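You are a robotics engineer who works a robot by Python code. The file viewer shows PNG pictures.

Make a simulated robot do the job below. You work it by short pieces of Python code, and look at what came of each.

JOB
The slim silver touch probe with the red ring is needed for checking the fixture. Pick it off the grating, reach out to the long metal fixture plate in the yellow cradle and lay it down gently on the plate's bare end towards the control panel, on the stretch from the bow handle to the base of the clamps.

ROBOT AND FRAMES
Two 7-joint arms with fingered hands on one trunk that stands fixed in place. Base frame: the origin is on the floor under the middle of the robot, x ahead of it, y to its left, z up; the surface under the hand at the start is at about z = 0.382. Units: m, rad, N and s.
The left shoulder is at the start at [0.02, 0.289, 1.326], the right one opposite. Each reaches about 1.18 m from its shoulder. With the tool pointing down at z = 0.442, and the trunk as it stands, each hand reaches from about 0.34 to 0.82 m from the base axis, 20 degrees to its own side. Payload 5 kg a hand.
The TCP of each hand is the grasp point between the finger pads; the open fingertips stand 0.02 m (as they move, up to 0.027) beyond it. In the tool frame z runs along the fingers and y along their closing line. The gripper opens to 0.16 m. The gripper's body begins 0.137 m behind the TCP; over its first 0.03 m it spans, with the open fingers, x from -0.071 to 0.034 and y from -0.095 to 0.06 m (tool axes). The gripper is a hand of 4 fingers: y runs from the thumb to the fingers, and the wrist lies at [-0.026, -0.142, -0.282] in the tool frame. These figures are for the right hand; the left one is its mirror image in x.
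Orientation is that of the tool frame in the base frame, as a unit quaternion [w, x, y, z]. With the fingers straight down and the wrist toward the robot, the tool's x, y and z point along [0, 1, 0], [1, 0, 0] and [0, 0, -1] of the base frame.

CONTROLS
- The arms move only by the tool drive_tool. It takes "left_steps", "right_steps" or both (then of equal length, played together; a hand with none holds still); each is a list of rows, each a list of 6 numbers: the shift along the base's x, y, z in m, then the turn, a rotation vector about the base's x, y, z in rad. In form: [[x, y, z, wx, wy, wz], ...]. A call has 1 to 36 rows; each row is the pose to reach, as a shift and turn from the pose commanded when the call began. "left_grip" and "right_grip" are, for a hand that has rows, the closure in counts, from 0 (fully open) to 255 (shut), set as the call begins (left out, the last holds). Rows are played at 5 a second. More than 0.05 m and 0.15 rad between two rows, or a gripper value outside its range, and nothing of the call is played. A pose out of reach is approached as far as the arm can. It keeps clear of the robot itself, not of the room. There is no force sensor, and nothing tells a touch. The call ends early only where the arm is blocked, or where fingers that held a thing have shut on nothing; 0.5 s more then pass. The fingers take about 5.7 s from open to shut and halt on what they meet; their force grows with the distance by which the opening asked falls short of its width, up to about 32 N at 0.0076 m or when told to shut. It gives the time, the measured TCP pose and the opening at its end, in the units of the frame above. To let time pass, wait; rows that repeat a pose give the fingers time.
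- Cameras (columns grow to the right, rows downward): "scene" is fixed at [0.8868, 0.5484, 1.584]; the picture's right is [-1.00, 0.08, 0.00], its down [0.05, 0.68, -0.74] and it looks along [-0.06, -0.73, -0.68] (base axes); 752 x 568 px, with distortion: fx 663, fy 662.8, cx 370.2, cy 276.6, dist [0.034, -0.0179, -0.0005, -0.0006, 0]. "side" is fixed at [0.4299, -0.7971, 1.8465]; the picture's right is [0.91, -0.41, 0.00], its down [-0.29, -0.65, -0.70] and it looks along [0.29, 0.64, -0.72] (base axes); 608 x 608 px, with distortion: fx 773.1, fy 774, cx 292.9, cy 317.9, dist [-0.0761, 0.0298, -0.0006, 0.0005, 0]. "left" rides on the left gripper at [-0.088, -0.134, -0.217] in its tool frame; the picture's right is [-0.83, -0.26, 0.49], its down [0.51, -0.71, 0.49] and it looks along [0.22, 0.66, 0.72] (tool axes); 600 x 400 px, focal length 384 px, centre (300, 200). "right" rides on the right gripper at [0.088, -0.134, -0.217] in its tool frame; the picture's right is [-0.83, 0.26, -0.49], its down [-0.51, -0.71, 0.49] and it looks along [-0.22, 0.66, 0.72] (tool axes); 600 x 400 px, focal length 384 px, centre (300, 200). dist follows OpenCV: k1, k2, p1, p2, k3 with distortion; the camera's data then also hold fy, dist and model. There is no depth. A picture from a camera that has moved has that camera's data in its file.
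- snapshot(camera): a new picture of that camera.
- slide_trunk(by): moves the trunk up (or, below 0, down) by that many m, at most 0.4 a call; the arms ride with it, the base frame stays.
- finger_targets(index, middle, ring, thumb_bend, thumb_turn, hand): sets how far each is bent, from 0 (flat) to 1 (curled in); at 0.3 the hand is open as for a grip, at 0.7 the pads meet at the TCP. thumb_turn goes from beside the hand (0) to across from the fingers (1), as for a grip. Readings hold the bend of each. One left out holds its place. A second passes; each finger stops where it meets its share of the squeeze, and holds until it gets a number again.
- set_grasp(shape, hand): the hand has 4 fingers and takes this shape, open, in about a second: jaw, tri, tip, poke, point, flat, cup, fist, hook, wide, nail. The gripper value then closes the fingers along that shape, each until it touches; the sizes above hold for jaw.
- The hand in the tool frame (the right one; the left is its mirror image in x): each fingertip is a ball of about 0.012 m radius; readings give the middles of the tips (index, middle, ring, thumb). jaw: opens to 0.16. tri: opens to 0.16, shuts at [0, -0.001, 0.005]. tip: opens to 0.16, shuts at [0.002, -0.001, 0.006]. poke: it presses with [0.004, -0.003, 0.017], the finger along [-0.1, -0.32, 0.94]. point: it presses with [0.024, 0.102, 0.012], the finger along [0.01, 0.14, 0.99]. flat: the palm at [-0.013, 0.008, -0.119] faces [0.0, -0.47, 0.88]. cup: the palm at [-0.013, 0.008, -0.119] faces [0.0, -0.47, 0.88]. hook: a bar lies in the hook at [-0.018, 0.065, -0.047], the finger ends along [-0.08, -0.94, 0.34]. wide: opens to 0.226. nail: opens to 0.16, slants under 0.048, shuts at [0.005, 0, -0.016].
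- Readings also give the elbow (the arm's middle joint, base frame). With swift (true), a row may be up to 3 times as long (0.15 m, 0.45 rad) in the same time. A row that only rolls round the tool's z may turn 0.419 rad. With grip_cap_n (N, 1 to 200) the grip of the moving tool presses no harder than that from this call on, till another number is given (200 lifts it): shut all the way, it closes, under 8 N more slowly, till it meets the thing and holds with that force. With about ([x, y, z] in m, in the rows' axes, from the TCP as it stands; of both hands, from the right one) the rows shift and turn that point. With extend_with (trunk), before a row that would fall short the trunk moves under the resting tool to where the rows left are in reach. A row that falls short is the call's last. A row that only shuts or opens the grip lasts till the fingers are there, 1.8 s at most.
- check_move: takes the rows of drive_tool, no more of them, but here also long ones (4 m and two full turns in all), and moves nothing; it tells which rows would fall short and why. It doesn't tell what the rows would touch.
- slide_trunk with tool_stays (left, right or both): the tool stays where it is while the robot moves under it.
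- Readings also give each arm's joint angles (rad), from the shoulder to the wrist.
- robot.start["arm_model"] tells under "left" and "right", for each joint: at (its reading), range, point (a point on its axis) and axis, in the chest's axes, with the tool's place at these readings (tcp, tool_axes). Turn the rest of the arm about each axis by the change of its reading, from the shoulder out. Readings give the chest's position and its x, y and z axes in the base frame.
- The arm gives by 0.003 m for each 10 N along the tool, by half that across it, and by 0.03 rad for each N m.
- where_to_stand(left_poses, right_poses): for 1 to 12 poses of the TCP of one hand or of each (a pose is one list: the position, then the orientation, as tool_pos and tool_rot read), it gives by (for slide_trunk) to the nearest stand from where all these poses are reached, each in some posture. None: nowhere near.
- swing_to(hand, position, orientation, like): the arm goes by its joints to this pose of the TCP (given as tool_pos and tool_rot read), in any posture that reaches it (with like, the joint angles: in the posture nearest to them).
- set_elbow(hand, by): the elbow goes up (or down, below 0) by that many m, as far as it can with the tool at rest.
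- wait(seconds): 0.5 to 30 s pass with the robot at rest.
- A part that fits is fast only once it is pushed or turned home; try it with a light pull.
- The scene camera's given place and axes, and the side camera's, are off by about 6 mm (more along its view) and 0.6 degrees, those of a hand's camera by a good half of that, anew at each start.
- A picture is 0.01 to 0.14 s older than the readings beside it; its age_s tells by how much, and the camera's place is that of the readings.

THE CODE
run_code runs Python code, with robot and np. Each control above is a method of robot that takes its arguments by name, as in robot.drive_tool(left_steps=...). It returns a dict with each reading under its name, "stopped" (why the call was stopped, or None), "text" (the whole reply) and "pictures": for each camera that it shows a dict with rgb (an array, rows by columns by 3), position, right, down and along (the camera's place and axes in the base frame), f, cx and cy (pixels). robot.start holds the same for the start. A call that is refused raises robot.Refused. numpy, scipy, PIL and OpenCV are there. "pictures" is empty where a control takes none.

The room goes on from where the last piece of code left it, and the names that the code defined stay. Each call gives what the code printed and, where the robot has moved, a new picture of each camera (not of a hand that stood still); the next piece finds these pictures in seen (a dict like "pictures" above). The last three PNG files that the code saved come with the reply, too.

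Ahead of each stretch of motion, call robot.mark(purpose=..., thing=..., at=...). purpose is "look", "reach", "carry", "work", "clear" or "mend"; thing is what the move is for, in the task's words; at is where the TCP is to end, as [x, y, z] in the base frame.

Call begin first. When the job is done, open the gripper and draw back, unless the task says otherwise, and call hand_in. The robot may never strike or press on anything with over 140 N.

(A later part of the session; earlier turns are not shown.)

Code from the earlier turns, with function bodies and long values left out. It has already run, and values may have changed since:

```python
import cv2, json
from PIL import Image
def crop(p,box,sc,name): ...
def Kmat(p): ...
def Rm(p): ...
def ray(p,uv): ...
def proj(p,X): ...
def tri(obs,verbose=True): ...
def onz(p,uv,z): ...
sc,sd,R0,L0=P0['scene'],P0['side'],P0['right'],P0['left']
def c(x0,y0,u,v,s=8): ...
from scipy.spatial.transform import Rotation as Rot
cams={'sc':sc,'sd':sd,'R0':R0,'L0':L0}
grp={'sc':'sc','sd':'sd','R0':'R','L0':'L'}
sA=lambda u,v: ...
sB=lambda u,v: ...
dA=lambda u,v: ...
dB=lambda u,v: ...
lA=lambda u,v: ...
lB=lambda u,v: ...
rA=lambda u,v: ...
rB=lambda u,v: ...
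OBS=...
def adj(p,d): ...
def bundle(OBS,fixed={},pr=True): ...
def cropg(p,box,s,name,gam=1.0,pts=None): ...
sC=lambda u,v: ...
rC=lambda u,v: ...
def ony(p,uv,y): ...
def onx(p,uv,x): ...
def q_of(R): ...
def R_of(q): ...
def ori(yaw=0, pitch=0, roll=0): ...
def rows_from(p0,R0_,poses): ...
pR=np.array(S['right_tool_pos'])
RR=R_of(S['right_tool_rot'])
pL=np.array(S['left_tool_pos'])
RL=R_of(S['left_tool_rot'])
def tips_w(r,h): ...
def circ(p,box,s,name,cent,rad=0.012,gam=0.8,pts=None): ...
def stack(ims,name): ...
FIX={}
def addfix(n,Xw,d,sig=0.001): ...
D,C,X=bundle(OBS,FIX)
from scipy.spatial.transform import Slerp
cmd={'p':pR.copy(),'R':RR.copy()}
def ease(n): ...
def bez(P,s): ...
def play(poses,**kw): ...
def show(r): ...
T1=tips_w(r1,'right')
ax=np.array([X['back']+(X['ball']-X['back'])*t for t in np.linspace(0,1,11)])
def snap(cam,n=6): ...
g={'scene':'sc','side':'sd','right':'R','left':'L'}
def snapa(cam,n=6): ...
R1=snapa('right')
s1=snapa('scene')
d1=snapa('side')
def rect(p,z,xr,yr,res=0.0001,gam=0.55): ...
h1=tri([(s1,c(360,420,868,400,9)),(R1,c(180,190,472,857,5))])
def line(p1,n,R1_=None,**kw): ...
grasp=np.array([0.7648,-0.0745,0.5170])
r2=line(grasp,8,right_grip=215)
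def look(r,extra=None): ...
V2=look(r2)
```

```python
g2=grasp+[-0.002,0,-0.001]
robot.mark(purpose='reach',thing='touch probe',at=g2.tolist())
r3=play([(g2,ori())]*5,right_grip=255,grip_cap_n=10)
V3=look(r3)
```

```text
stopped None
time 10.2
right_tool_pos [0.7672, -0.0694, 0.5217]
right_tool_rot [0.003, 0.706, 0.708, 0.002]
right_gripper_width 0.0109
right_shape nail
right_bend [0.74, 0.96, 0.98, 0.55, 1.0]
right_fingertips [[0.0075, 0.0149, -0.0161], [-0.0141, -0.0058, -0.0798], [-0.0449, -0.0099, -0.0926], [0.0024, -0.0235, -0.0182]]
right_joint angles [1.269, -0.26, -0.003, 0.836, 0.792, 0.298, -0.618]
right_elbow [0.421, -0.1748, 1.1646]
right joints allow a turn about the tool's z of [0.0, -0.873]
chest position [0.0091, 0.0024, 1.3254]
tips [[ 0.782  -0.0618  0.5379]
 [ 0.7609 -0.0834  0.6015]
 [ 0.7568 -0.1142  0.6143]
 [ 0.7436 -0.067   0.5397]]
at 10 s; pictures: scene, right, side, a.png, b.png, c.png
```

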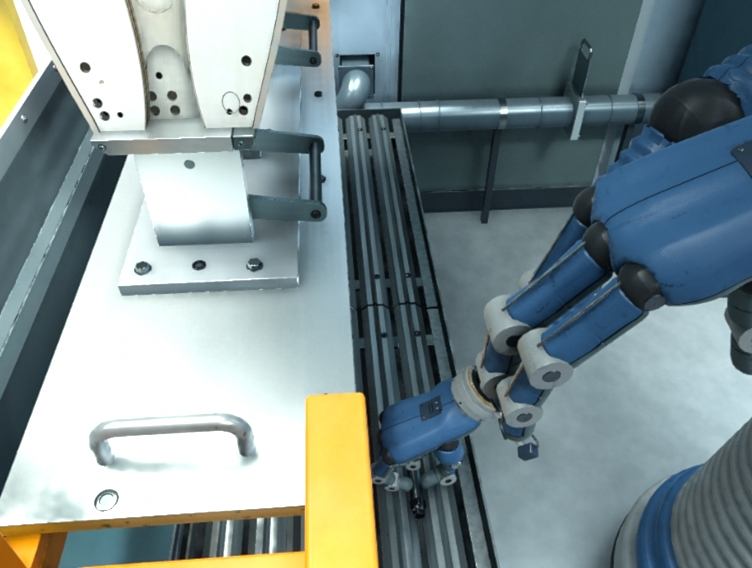

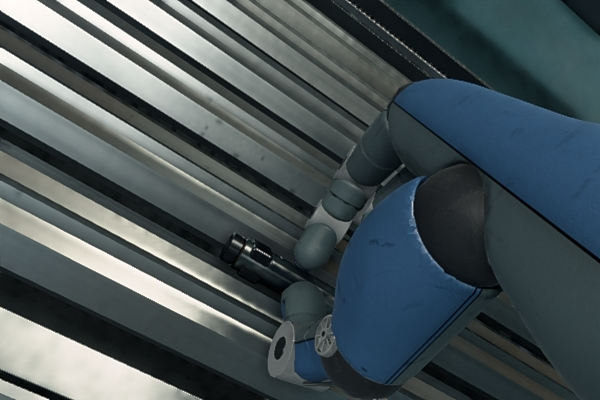

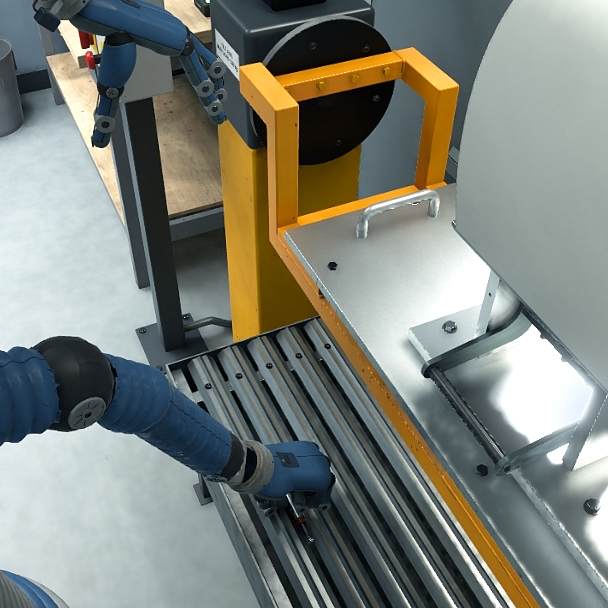

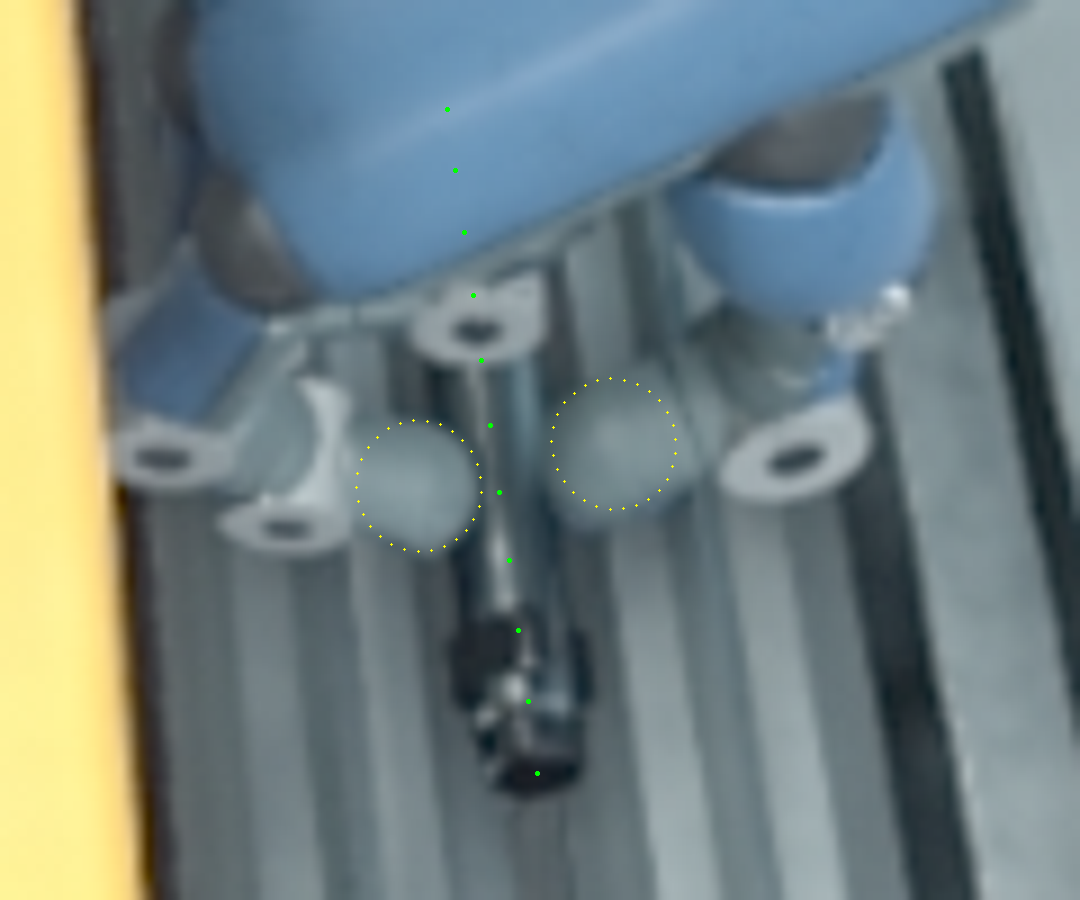

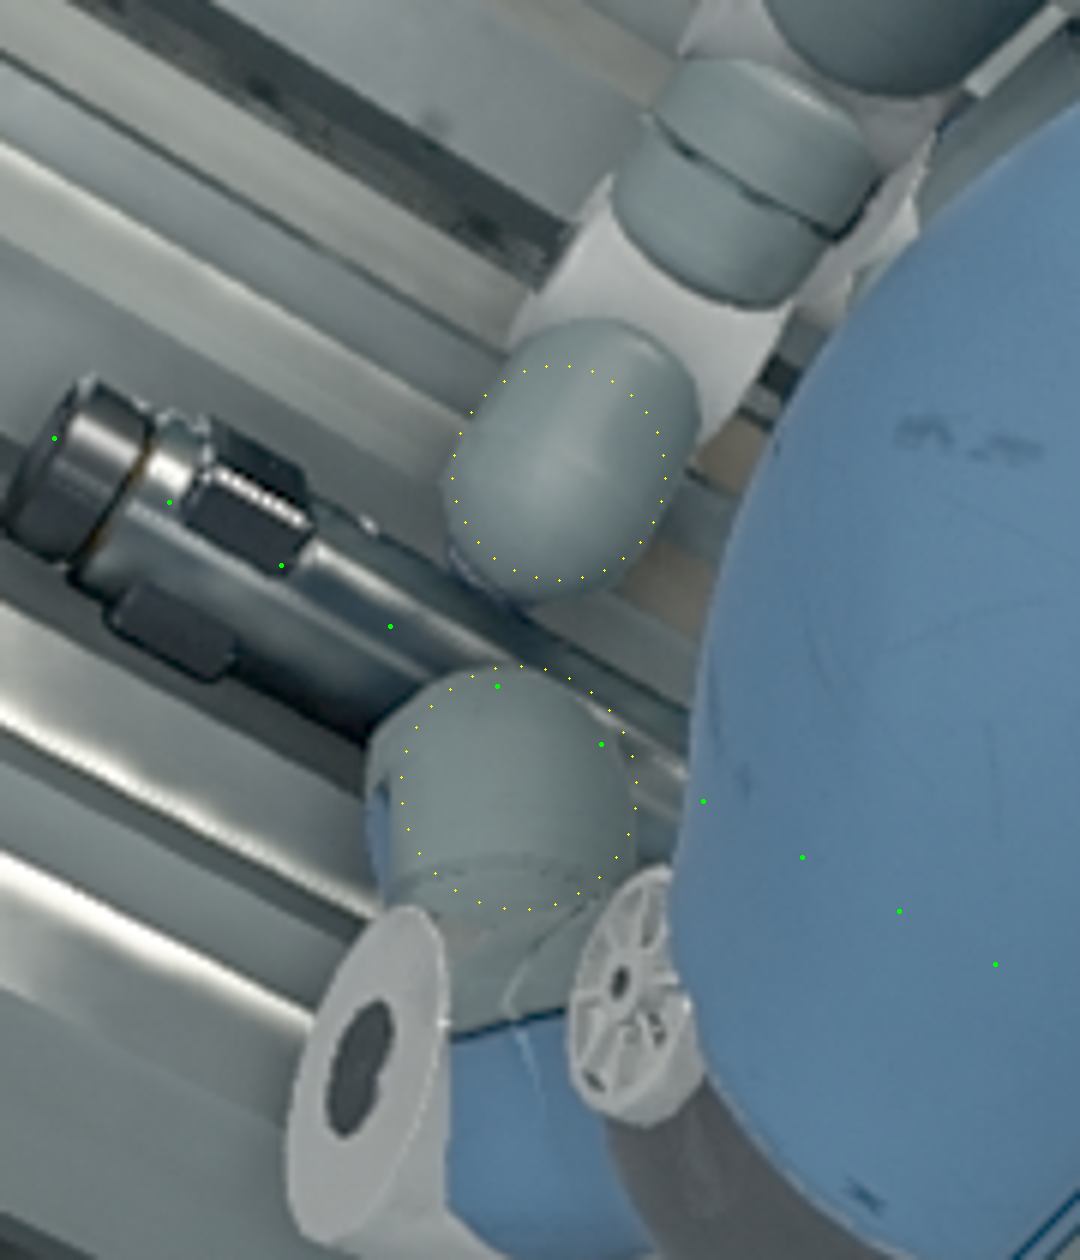

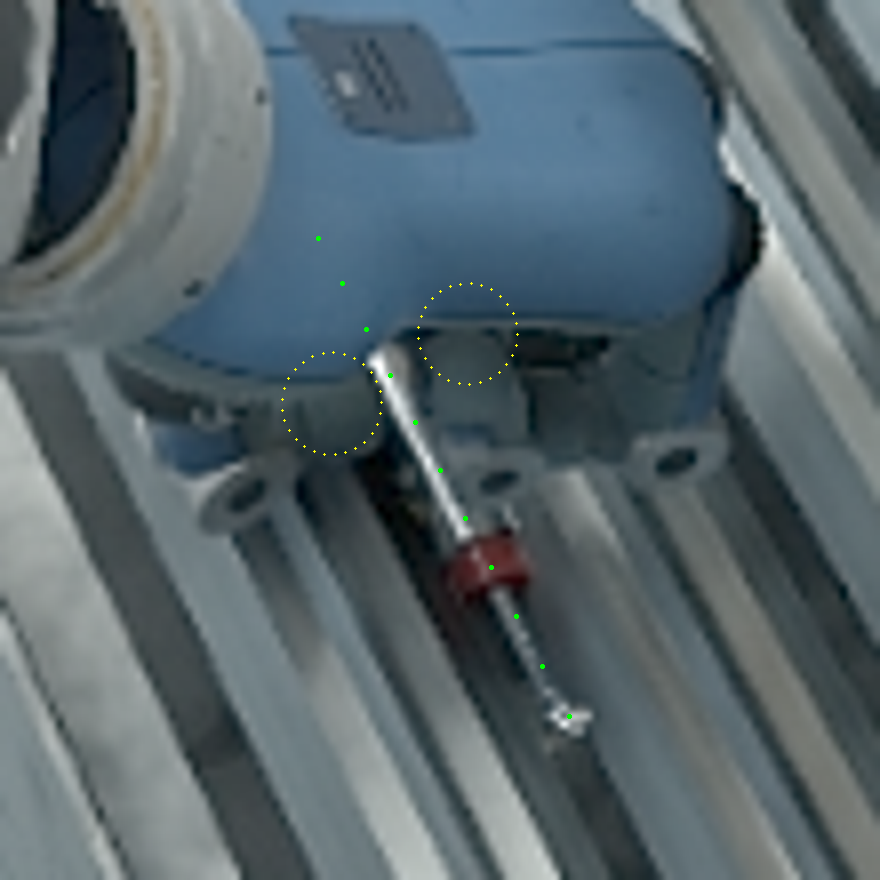

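```python
robot.mark(purpose='carry',thing='touch probe',at=[1.0,0.02,0.972])
r4=play([(g2+[0,0,dz],ori()) for dz in [0.002,0.005,0.009,0.015,0.022,0.030,0.036]])
V4=look(r4)
```

```text
stopped stopped in row 7 (right hand): the held thing left the tool; the commanded pose is now the measured one
time 11.9
right_tool_pos [0.765, -0.0698, 0.5476]
right_tool_rot [0.003, 0.706, 0.708, 0.001]
right_gripper_width 0.0001
right_shape nail
right_bend [0.75, 0.93, 0.95, 0.59, 1.0]
right_fingertips [[0.0067, 0.01, -0.0144], [-0.0149, -0.0055, -0.074], [-0.0444, -0.0109, -0.0867], [0.0034, -0.0139, -0.0167]]
right_joint angles [1.358, -0.251, 0.045, 0.965, 0.723, 0.342, -0.567]
right_elbow [0.4327, -0.1762, 1.1987]
right joints allow a turn about the tool's z of [0.873, -1.047]
chest position [0.0104, 0.0014, 1.3261]
tips [[ 0.7749 -0.063   0.562 ]
 [ 0.7591 -0.0845  0.6216]
 [ 0.7537 -0.114   0.6344]
 [ 0.751  -0.0664  0.5642]]
at 12 s; pictures: scene, right, side, a.png, b.png, c.png
```

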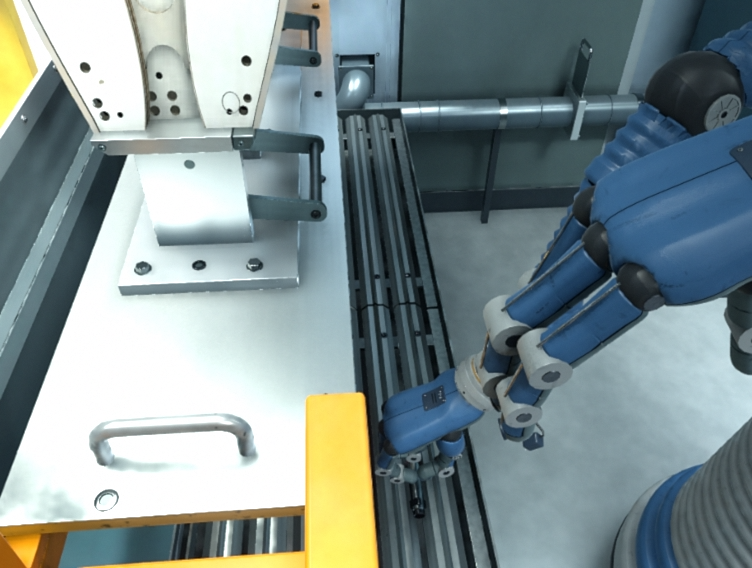

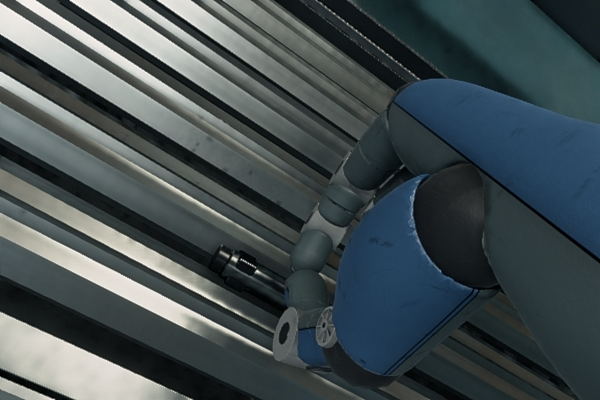

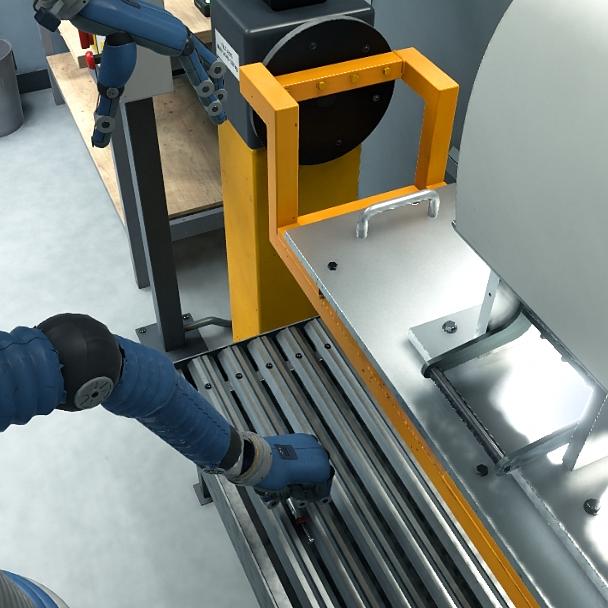

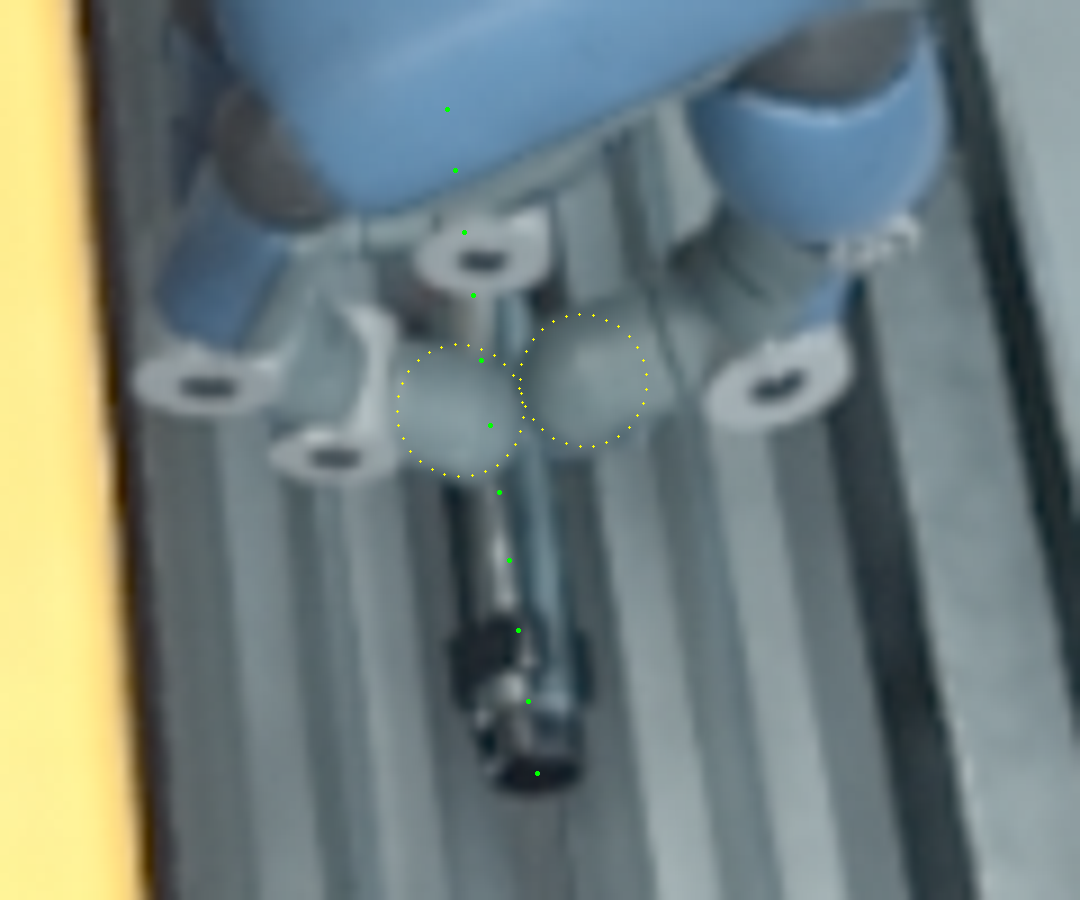

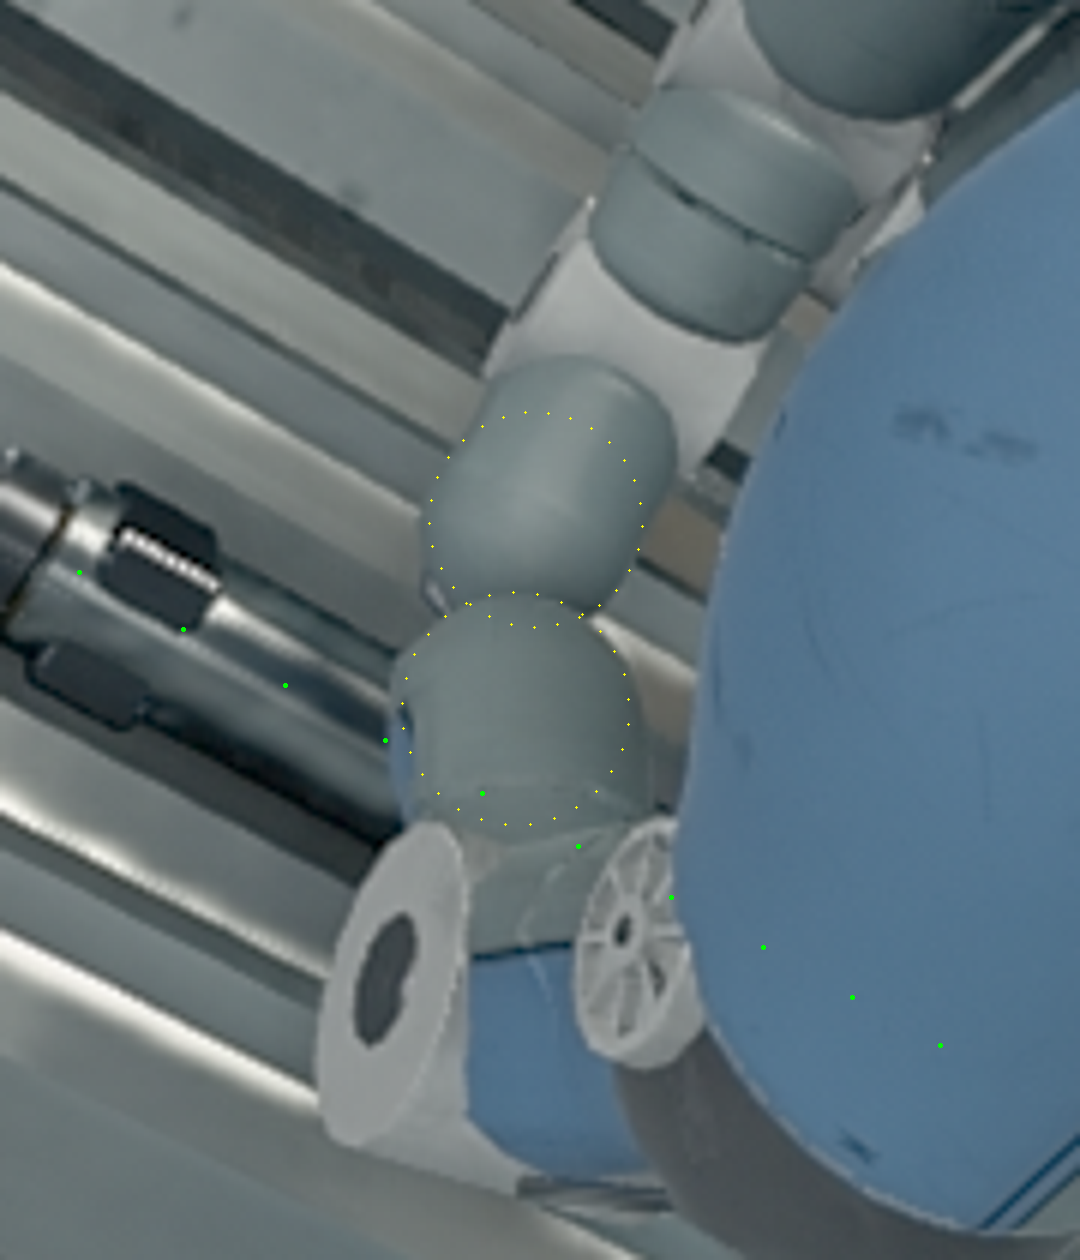

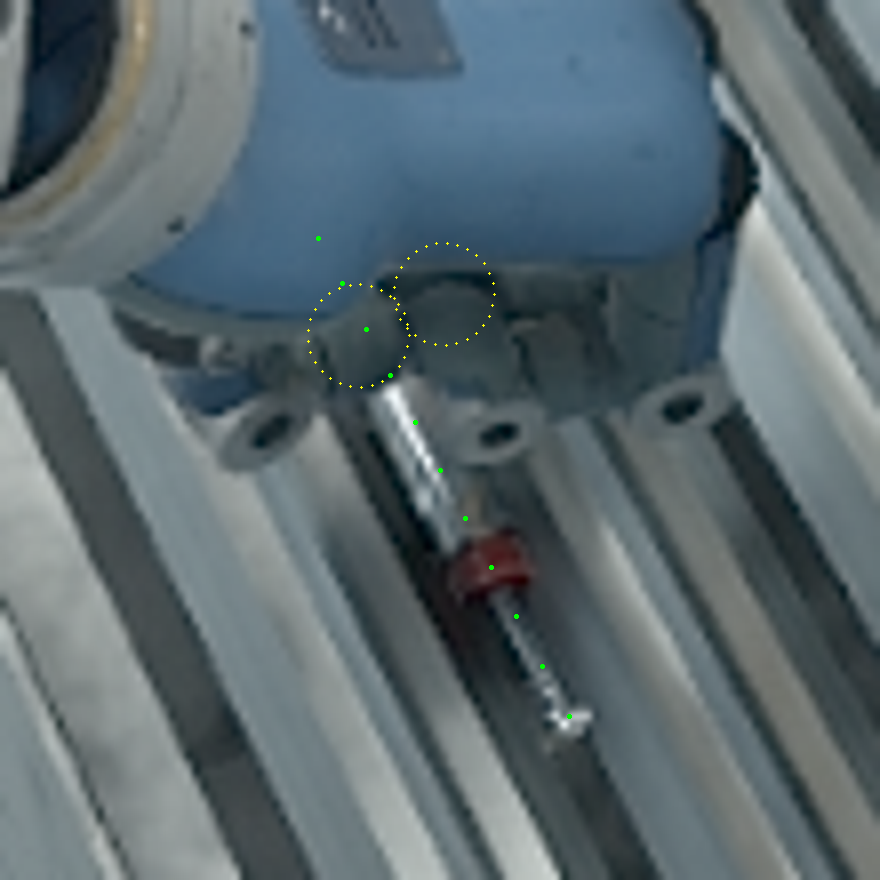

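```python
cmd['p']=np.array(r4['right_tool_pos']);cmd['R']=R_of(r4['right_tool_rot'])
a=tri([(C['sc'],c(410,0,953,345,6)),(C['R0'],rB(768,635))]);print('R thumb hub tool',(a-pR)@RR)
b=tri([(C['sd'],c(80,90,182,248,7)),(C['L0'],lB(55,745))]);print('L thumb hub tool',(b-pL)@RL)
for y in [-0.365,-0.37,-0.375]: print((ony(C['sd'],c(180,410,208,272,5),y)-pR)@RR)
print('cradle low corner');tri([(C['sd'],dA(152,660)),(C['L0'],lA(425,778))])
# ends of the probe in all views
V5=(snapa('scene',8),snapa('right',4),snapa('side',8))
ims=[rect(V5[2],0.520,(0.745,0.785),(-0.175,-0.095)),rect(C['sc'],0.520,(0.745,0.785),(-0.175,-0.095)),rect(C['R0'],0.520,(0.745,0.785),(-0.175,-0.095))]
def hstack(ims,name):
    o=Image.new('RGB',(sum(i.width for i in ims),max(i.height for i in ims)));x=0
    for i in ims:o.paste(i,(x,0));x+=i.width
    o.save(name)
hstack(ims,'a.png')
hstack([rect(p,0.520,(0.745,0.785),(-0.05,0.01)) for p in (V5[0],V5[1],V2[1])],'b.png')
def orE(yaw,roll): return Rot.from_euler('z',yaw-90,degrees=True).as_matrix()@Rot.from_euler('y',-roll,degrees=True).as_matrix()@ori(90)
for roll in [15,20,25,30]:
    R_=orE(90,roll)
    t=robot.check_move(right_steps=rows_from(cmd['p'],cmd['R'],[([0.76,-0.08,0.58],Slerp([0,1],Rot.from_matrix([cmd['R'],R_]))(0.4).as_matrix()),([0.755,-0.087,0.57],R_),([0.763,-0.087,0.515],R_),([0.74,-0.087,0.7],R_),([0.74,-0.05,1.03],orE(75,roll+5)),([1.02,0.0,1.03],orE(55,roll+20)),([1.02,0.0,0.975],orE(55,roll+20))]))
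    print(roll,t['text'])
```

```text
[ 0.5481 -0.3306  1.1791] [array([-0., -0.]), array([-0.1,  0.1])]
R thumb hub tool [ 0.01903006 -0.08398236 -0.02842224]
[0.595  0.217  1.2382] [array([ 0.2, -0.1]), array([0.4, 0.9])]
L thumb hub tool [-0.01846312 -0.0841318  -0.03012249]
[-0.01539877 -0.08120382 -0.03569038]
[-0.0203771  -0.0826125  -0.04335716]
[-0.02535543 -0.08402117 -0.05102393]
cradle low corner
[0.8747 0.2753 0.8811] [array([-0.2,  0.2]), array([-0.2, -0.2])]
15 right hand would fall short: row 3 (row 3: the arm is stretched; short by 0.014 m and 0.0 rad; another posture of the arm reaches the last pose; with extend_with the robot looks for a place from which the rows are in reach)
right fingertips at the last pose, as now bent (base frame): [[1.012, 0.015, 0.985], [0.99, 0.012, 1.047], [1.001, -0.003, 1.075], [1.0, -0.006, 0.99]]
20 every row is in reach
right fingertips at the last pose, as now bent (base frame): [[1.012, 0.015, 0.984], [0.985, 0.015, 1.044], [0.994, 0.002, 1.074], [0.999, -0.005, 0.989]]
25 every row is in reach
right fingertips at the last pose, as now bent (base frame): [[1.011, 0.015, 0.983], [0.981, 0.018, 1.041], [0.987, 0.006, 1.071], [0.998, -0.005, 0.988]]
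30 every row is in reach
right fingertips at the last pose, as now bent (base frame): [[1.011, 0.016, 0.982], [0.976, 0.021, 1.037], [0.98, 0.011, 1.068], [0.998, -0.004, 0.987]]
at 12 s; pictures: scene, side, a.png, b.png
```

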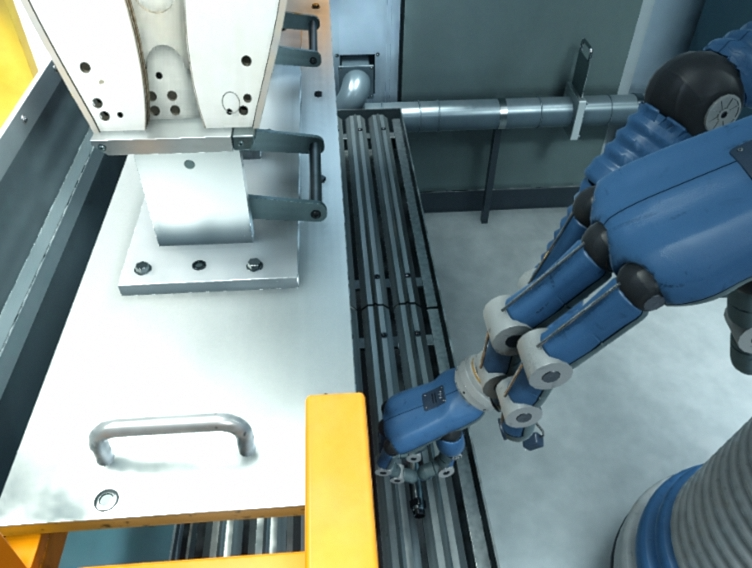

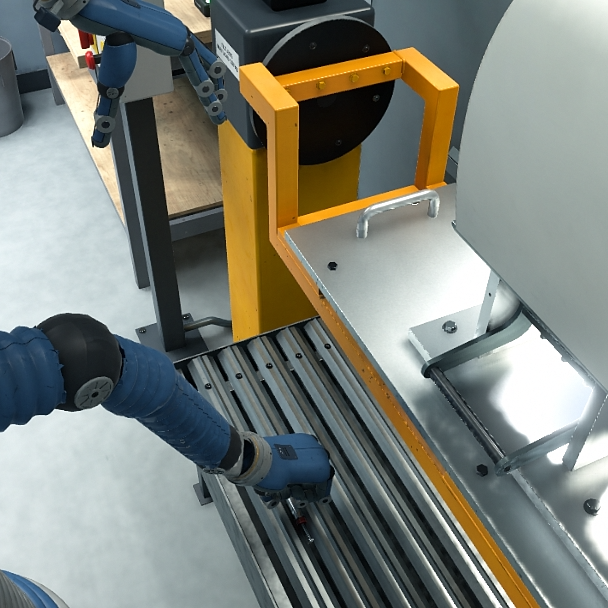

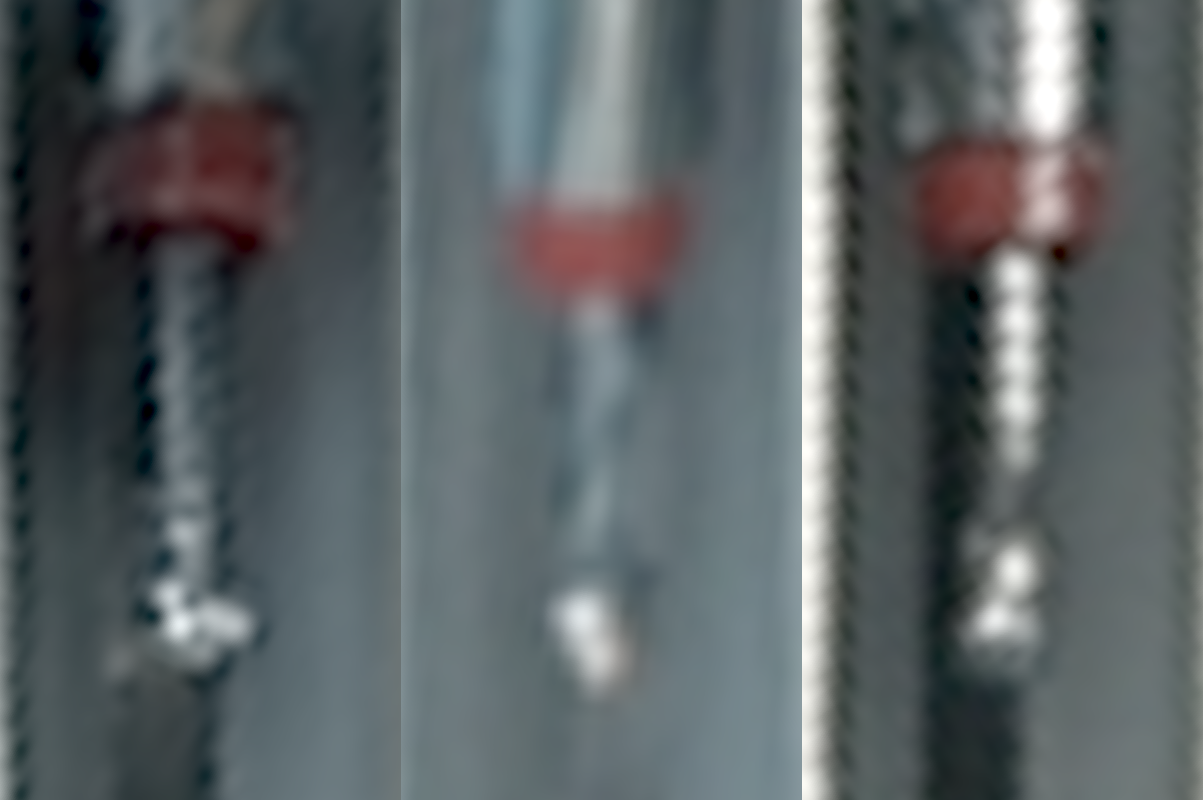

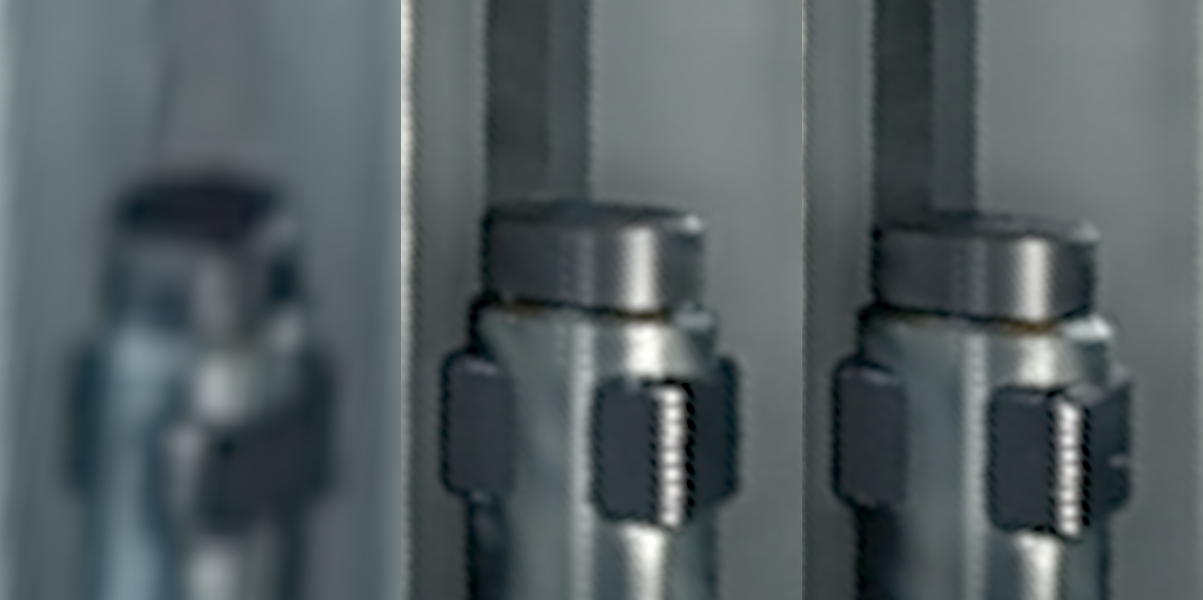

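```python
RE=orE(90,22)
gE=np.array([0.7635,-0.0836,0.5245])
robot.mark(purpose='mend',thing='touch probe',at=gE.tolist())
hov=gE+[0,0,0.034]
n=27;s=ease(n);u=np.arange(1,n+1)/n
sl=Slerp([0,1],Rot.from_matrix([cmd['R'],RE]));p0=cmd['p'].copy()
poses=[(p0+(hov-p0)*t+[0,0,0.024*np.sin(np.pi*w**0.7)],sl(t).as_matrix()) for t,w in zip(s,u)]
print(robot.check_move(right_steps=rows_from(cmd['p'],cmd['R'],poses))['text'])
r6=play(poses,right_grip=0)
def look2(r,n=3):
    T=tips_w(r,'right');a=snapa('scene',n);b=snapa('right',n);d=snapa('side',n)
    circ(a,(350,400,490,560),6,'a.png',T[[0,3]],gam=0.6,pts=ax)
    circ(b,(150,120,420,400),4,'b.png',T[[0,3]],gam=0.55,pts=ax)
    circ(d,(220,420,360,580),6,'c.png',T[[0,3]],gam=0.6,pts=ax)
    return a,b,d
V6=look2(r6)
```

```text
every row is in reach
right fingertips at the last pose, as now bent (base frame): [[0.75, -0.075, 0.572], [0.748, -0.09, 0.636], [0.77, -0.096, 0.659], [0.752, -0.099, 0.576]]
stopped None
time 19.0
right_tool_pos [0.7608, -0.0845, 0.5634]
right_tool_rot [0.189, -0.001, 0.982, 0.002]
right_gripper_width 0.1445
right_shape nail
right_bend [0.31, 0.93, 0.95, 0.33, 0.97]
right_fingertips [[0.0021, 0.0916, 0.0055], [-0.0149, -0.0055, -0.074], [-0.0444, -0.0109, -0.0867], [0.0, -0.0924, 0.0033]]
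right_joint angles [0.925, 0.309, 1.588, 0.801, -1.119, -0.487, -1.738]
right_elbow [0.3684, -0.3913, 1.061]
right joints allow a turn about the tool's z of [2.967, -0.349]
chest position [0.01, -0.0001, 1.3245]
tips [[ 0.7606  0.0071  0.5578]
 [ 0.7472 -0.0903  0.6376]
 [ 0.7699 -0.0957  0.6603]
 [ 0.7623 -0.1769  0.56  ]]
at 23 s; pictures: scene, right, side, a.png, b.png, c.png
```

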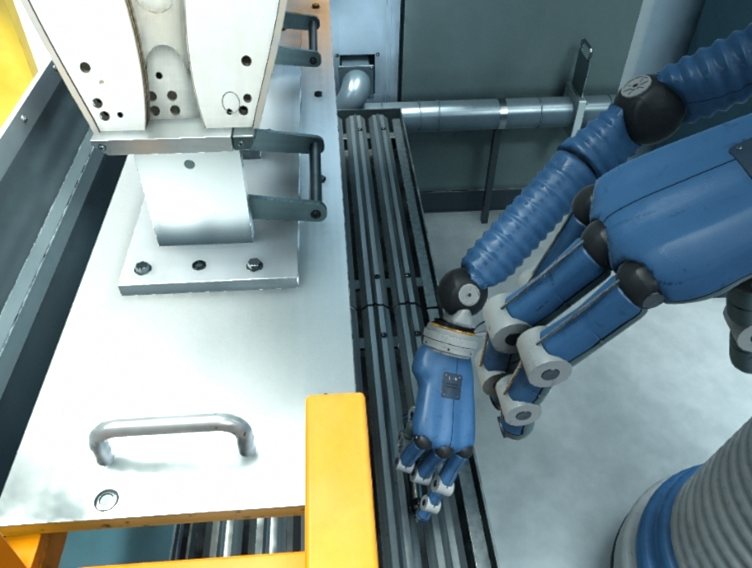

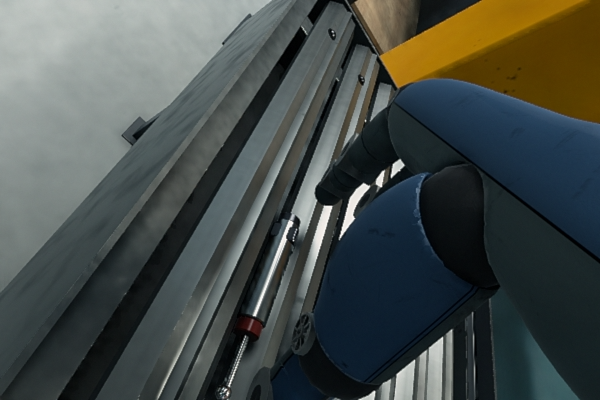

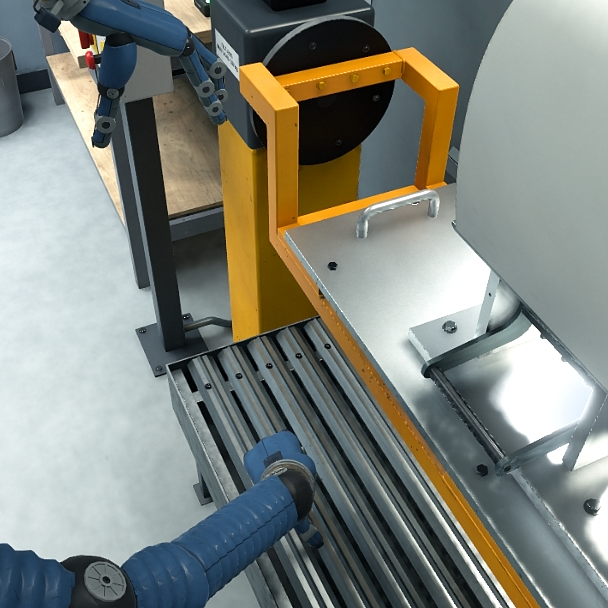

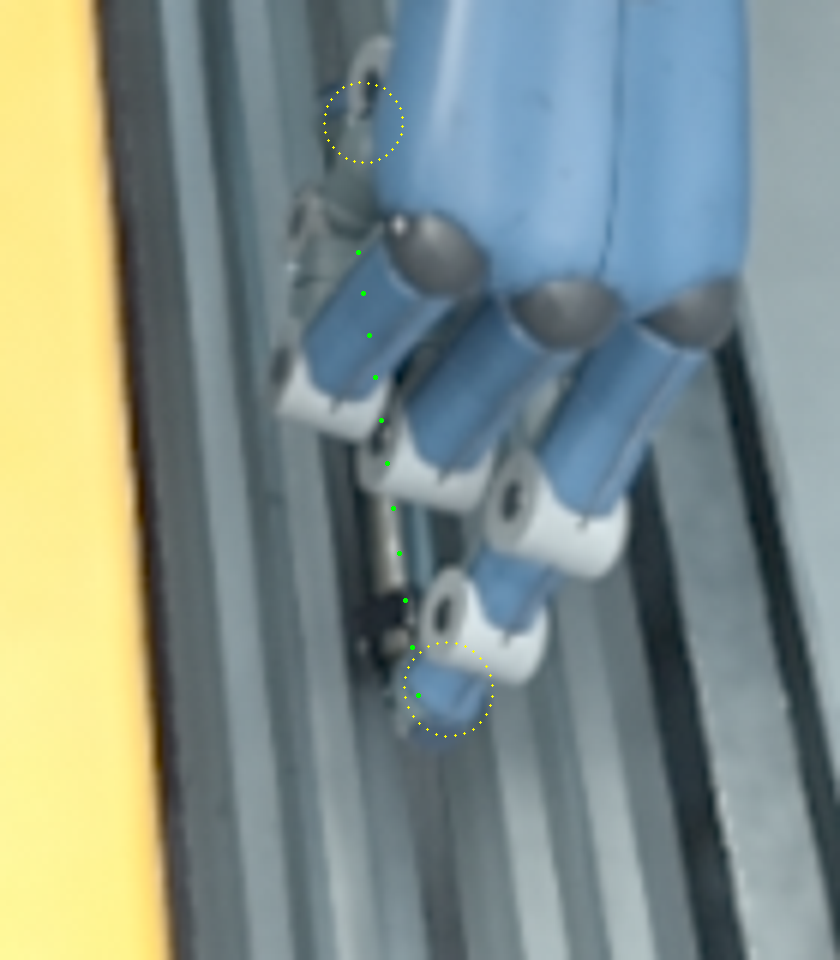

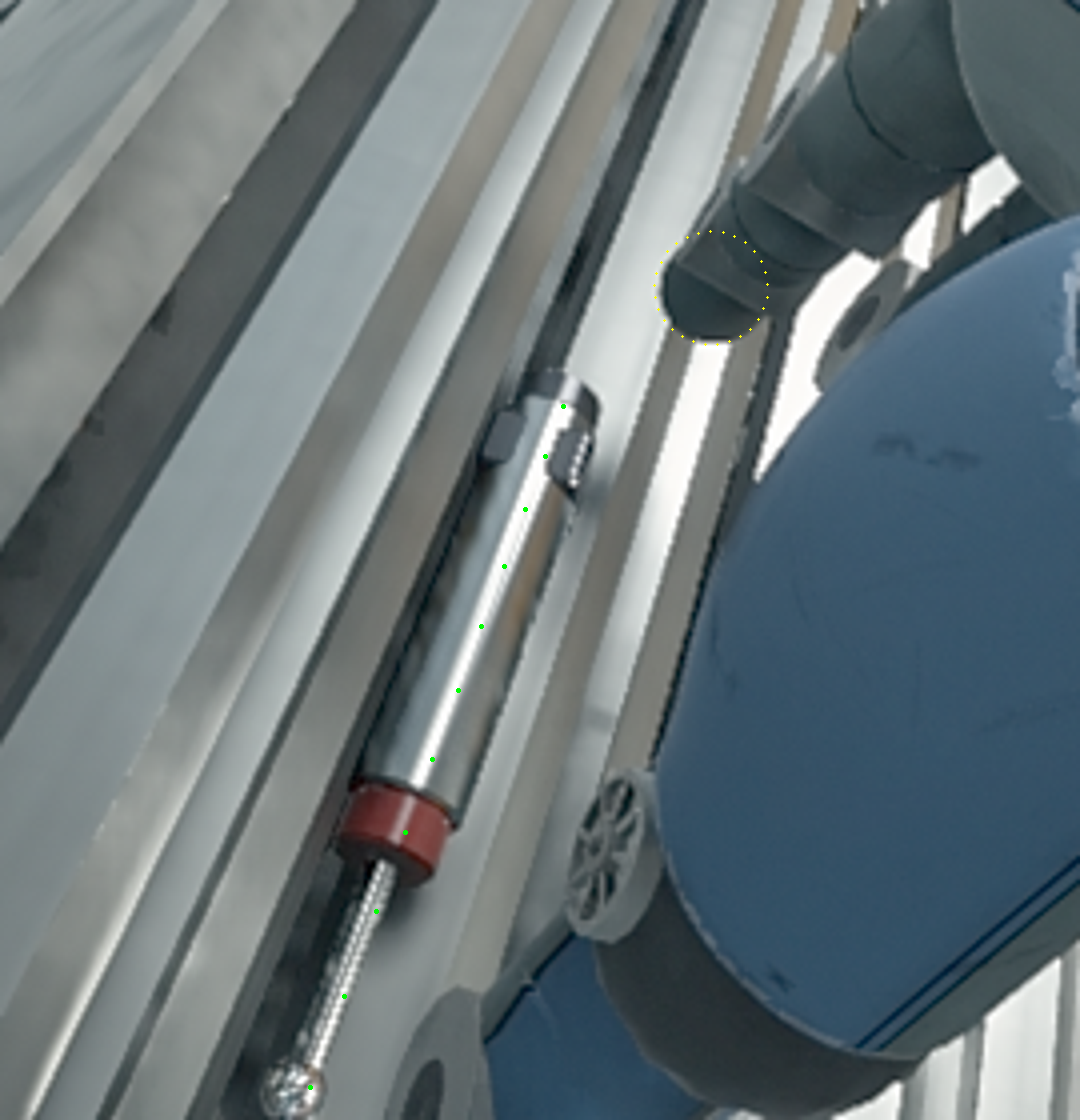

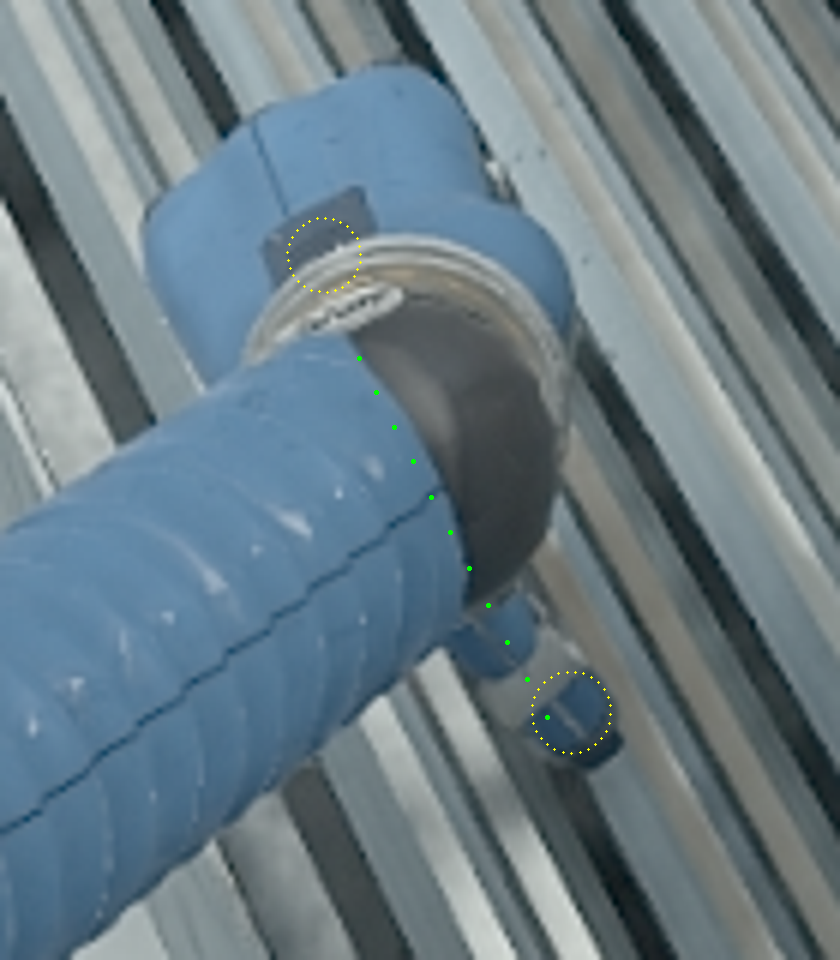

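```python
q=robot.snapshot(camera='right');print(q['text'])
cams['R6']=snap('right',3);grp['R6']='R'
OBS['ball']['R6']=c(150,120,293,1088,4)
OBS['back']['R1']=tuple(proj(R1,[0.705+0.0597,0.02-0.0323,0.518])[0])
cams['R5']=dict(V5[1]);
print(onz(V6[1],OBS['ball']['R6'],0.520),onz(V6[1],OBS['ball']['R6'],0.518))
D2,C2,X2=bundle(OBS,FIX,pr=False)
for n in ['ball','back','foot1','foot2','base_bot','corner','hex1']: print(n,X2[n].round(4),{k:(proj(C2[k],X2[n])[0]-uv).round(1).tolist() for k,uv in OBS[n].items()})
rect(V6[1],0.5185,(0.725,0.805),(-0.17,0.0),res=0.00015).save('a.png')
```

```text
taken
[ 0.76200897 -0.15769306  0.52      ] [ 0.76356515 -0.15711439  0.518     ]
Traceback (most recent call last):
  File "code22", line 8, in <module>
    D2,C2,X2=bundle(OBS,FIX,pr=False)
             ~~~~~~^^^^^^^^^^^^^^^^^^
  File "code5", line 47, in bundle
    s=least_squares(f,np.r_[np.zeros(24),np.ravel(X0)],loss='soft_l1',f_scale=2)
  File "code5", line 41, in f
    D,X=un(x);C={k:adj(cams[k],D[grp[k]]) for k in cams};r=[]
                                 ~~~^^^
KeyError: 'R5'
at 27 s; pictures: none, as the robot has not moved
```

```python
del cams['R5']
D2,C2,X2=bundle(OBS,FIX,pr=False)
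for n in ['ball','back','foot1','foot2','base_bot','corner','hex1']: print(n,X2[n].round(4),{k:(proj(C2[k],X2[n])[0]-uv).round(1).tolist() for k,uv in OBS[n].items()})
rect(V6[1],0.5185,(0.725,0.805),(-0.17,0.0),res=0.00015).save('a.png')
print(q.keys())
# tool pose from the camera's data
def tool_from_cam(p):
    Rc=RR.T@Rm(R0);tc=RR.T@(R0['position']-pR)
    Rt=Rm(p)@Rc.T;return p['position']-Rt@tc,Rt
print(tool_from_cam(cams['R6']))
```

```text
ball [ 0.7639 -0.1576  0.5184] {'sc': [0.1, 0.3], 'sd': [-0.1, 0.3], 'R0': [0.0, 0.2], 'R6': [0.2, 0.0]}
back [ 0.764  -0.0125  0.5186] {'sc': [0.1, -0.3], 'sd': [0.5, -0.3], 'R0': [0.3, -0.0], 'L0': [-0.0, 0.5], 'R1': [-0.2, 0.0]}
foot1 [0.9913 0.132  0.9605] {'sc': [-0.7, -0.5], 'sd': [-0.6, 0.1], 'L0': [-0.0, 0.9]}
foot2 [1.1399 0.1317 0.9596] {'sc': [0.1, 0.0], 'sd': [0.1, -0.1]}
base_bot [ 0.9399 -0.1204  0.9617] {'sc': [-0.2, -0.0], 'sd': [-0.0, -1.0], 'L0': [0.2, 0.3], 'R0': [0.2, 0.6]}
corner [0.8724 0.1992 0.9589] {'sd': [-0.3, 0.4], 'L0': [-0.3, -0.3]}
hex1 [0.9046 0.0743 0.9652] {'sd': [-0.1, 0.1], 'L0': [-0.0, -0.1]}
dict_keys(['stopped', 'text', 'taken', 'pictures'])
(array([ 0.76079602, -0.08369311,  0.56215082]), array([[-9.29803451e-01, -2.51137912e-03,  3.68154262e-01],
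       [-7.02771053e-04,  1.00007850e+00,  4.70748458e-03],
       [-3.68027644e-01,  4.19774398e-03, -9.29859088e-01]]))
at 27 s; pictures: a.png
```

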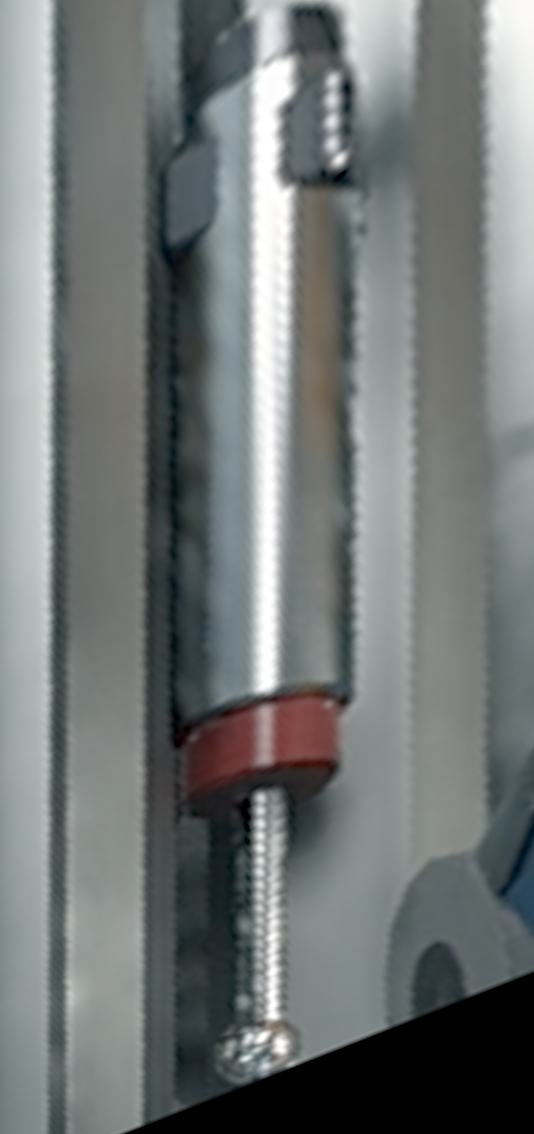

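```python
off=np.array([0.7608,-0.0841,0.5628])-cmd['p']   # measured minus my bookkeeping
gE2=cmd['p']+[0.0028,-0.0007,-0.038]
robot.mark(purpose='reach',thing='touch probe',at=(gE2+off).tolist())
RE2=Rot.from_euler('z',-0.5,degrees=True).as_matrix()@cmd['R']
r7=line(gE2,7,RE2)
V7=look2(r7);print(tool_from_cam(snap('right',1))[0])
```

```text
stopped None
time 28.9
right_tool_pos [0.7631, -0.0839, 0.524]
right_tool_rot [0.191, 0.002, 0.982, 0.0]
right_gripper_width 0.1506
right_shape nail
right_bend [0.31, 0.93, 0.95, 0.3, 0.97]
right_fingertips [[0.0007, 0.0917, 0.0039], [-0.0149, -0.0055, -0.074], [-0.0444, -0.0109, -0.0867], [-0.0005, -0.0946, 0.0023]]
right_joint angles [0.867, 0.211, 1.672, 0.597, -1.044, -0.529, -1.93]
right_elbow [0.3601, -0.349, 1.0414]
right joints allow a turn about the tool's z of [2.618, -0.175]
chest position [0.0087, -0.0, 1.3253]
tips [[ 0.7643  0.0078  0.5202]
 [ 0.7492 -0.0894  0.5982]
 [ 0.7717 -0.0949  0.621 ]
 [ 0.7641 -0.1785  0.522 ]]
[ 0.7624395  -0.08224069  0.52783566]
at 34 s; pictures: scene, right, side, a.png, b.png, c.png
```

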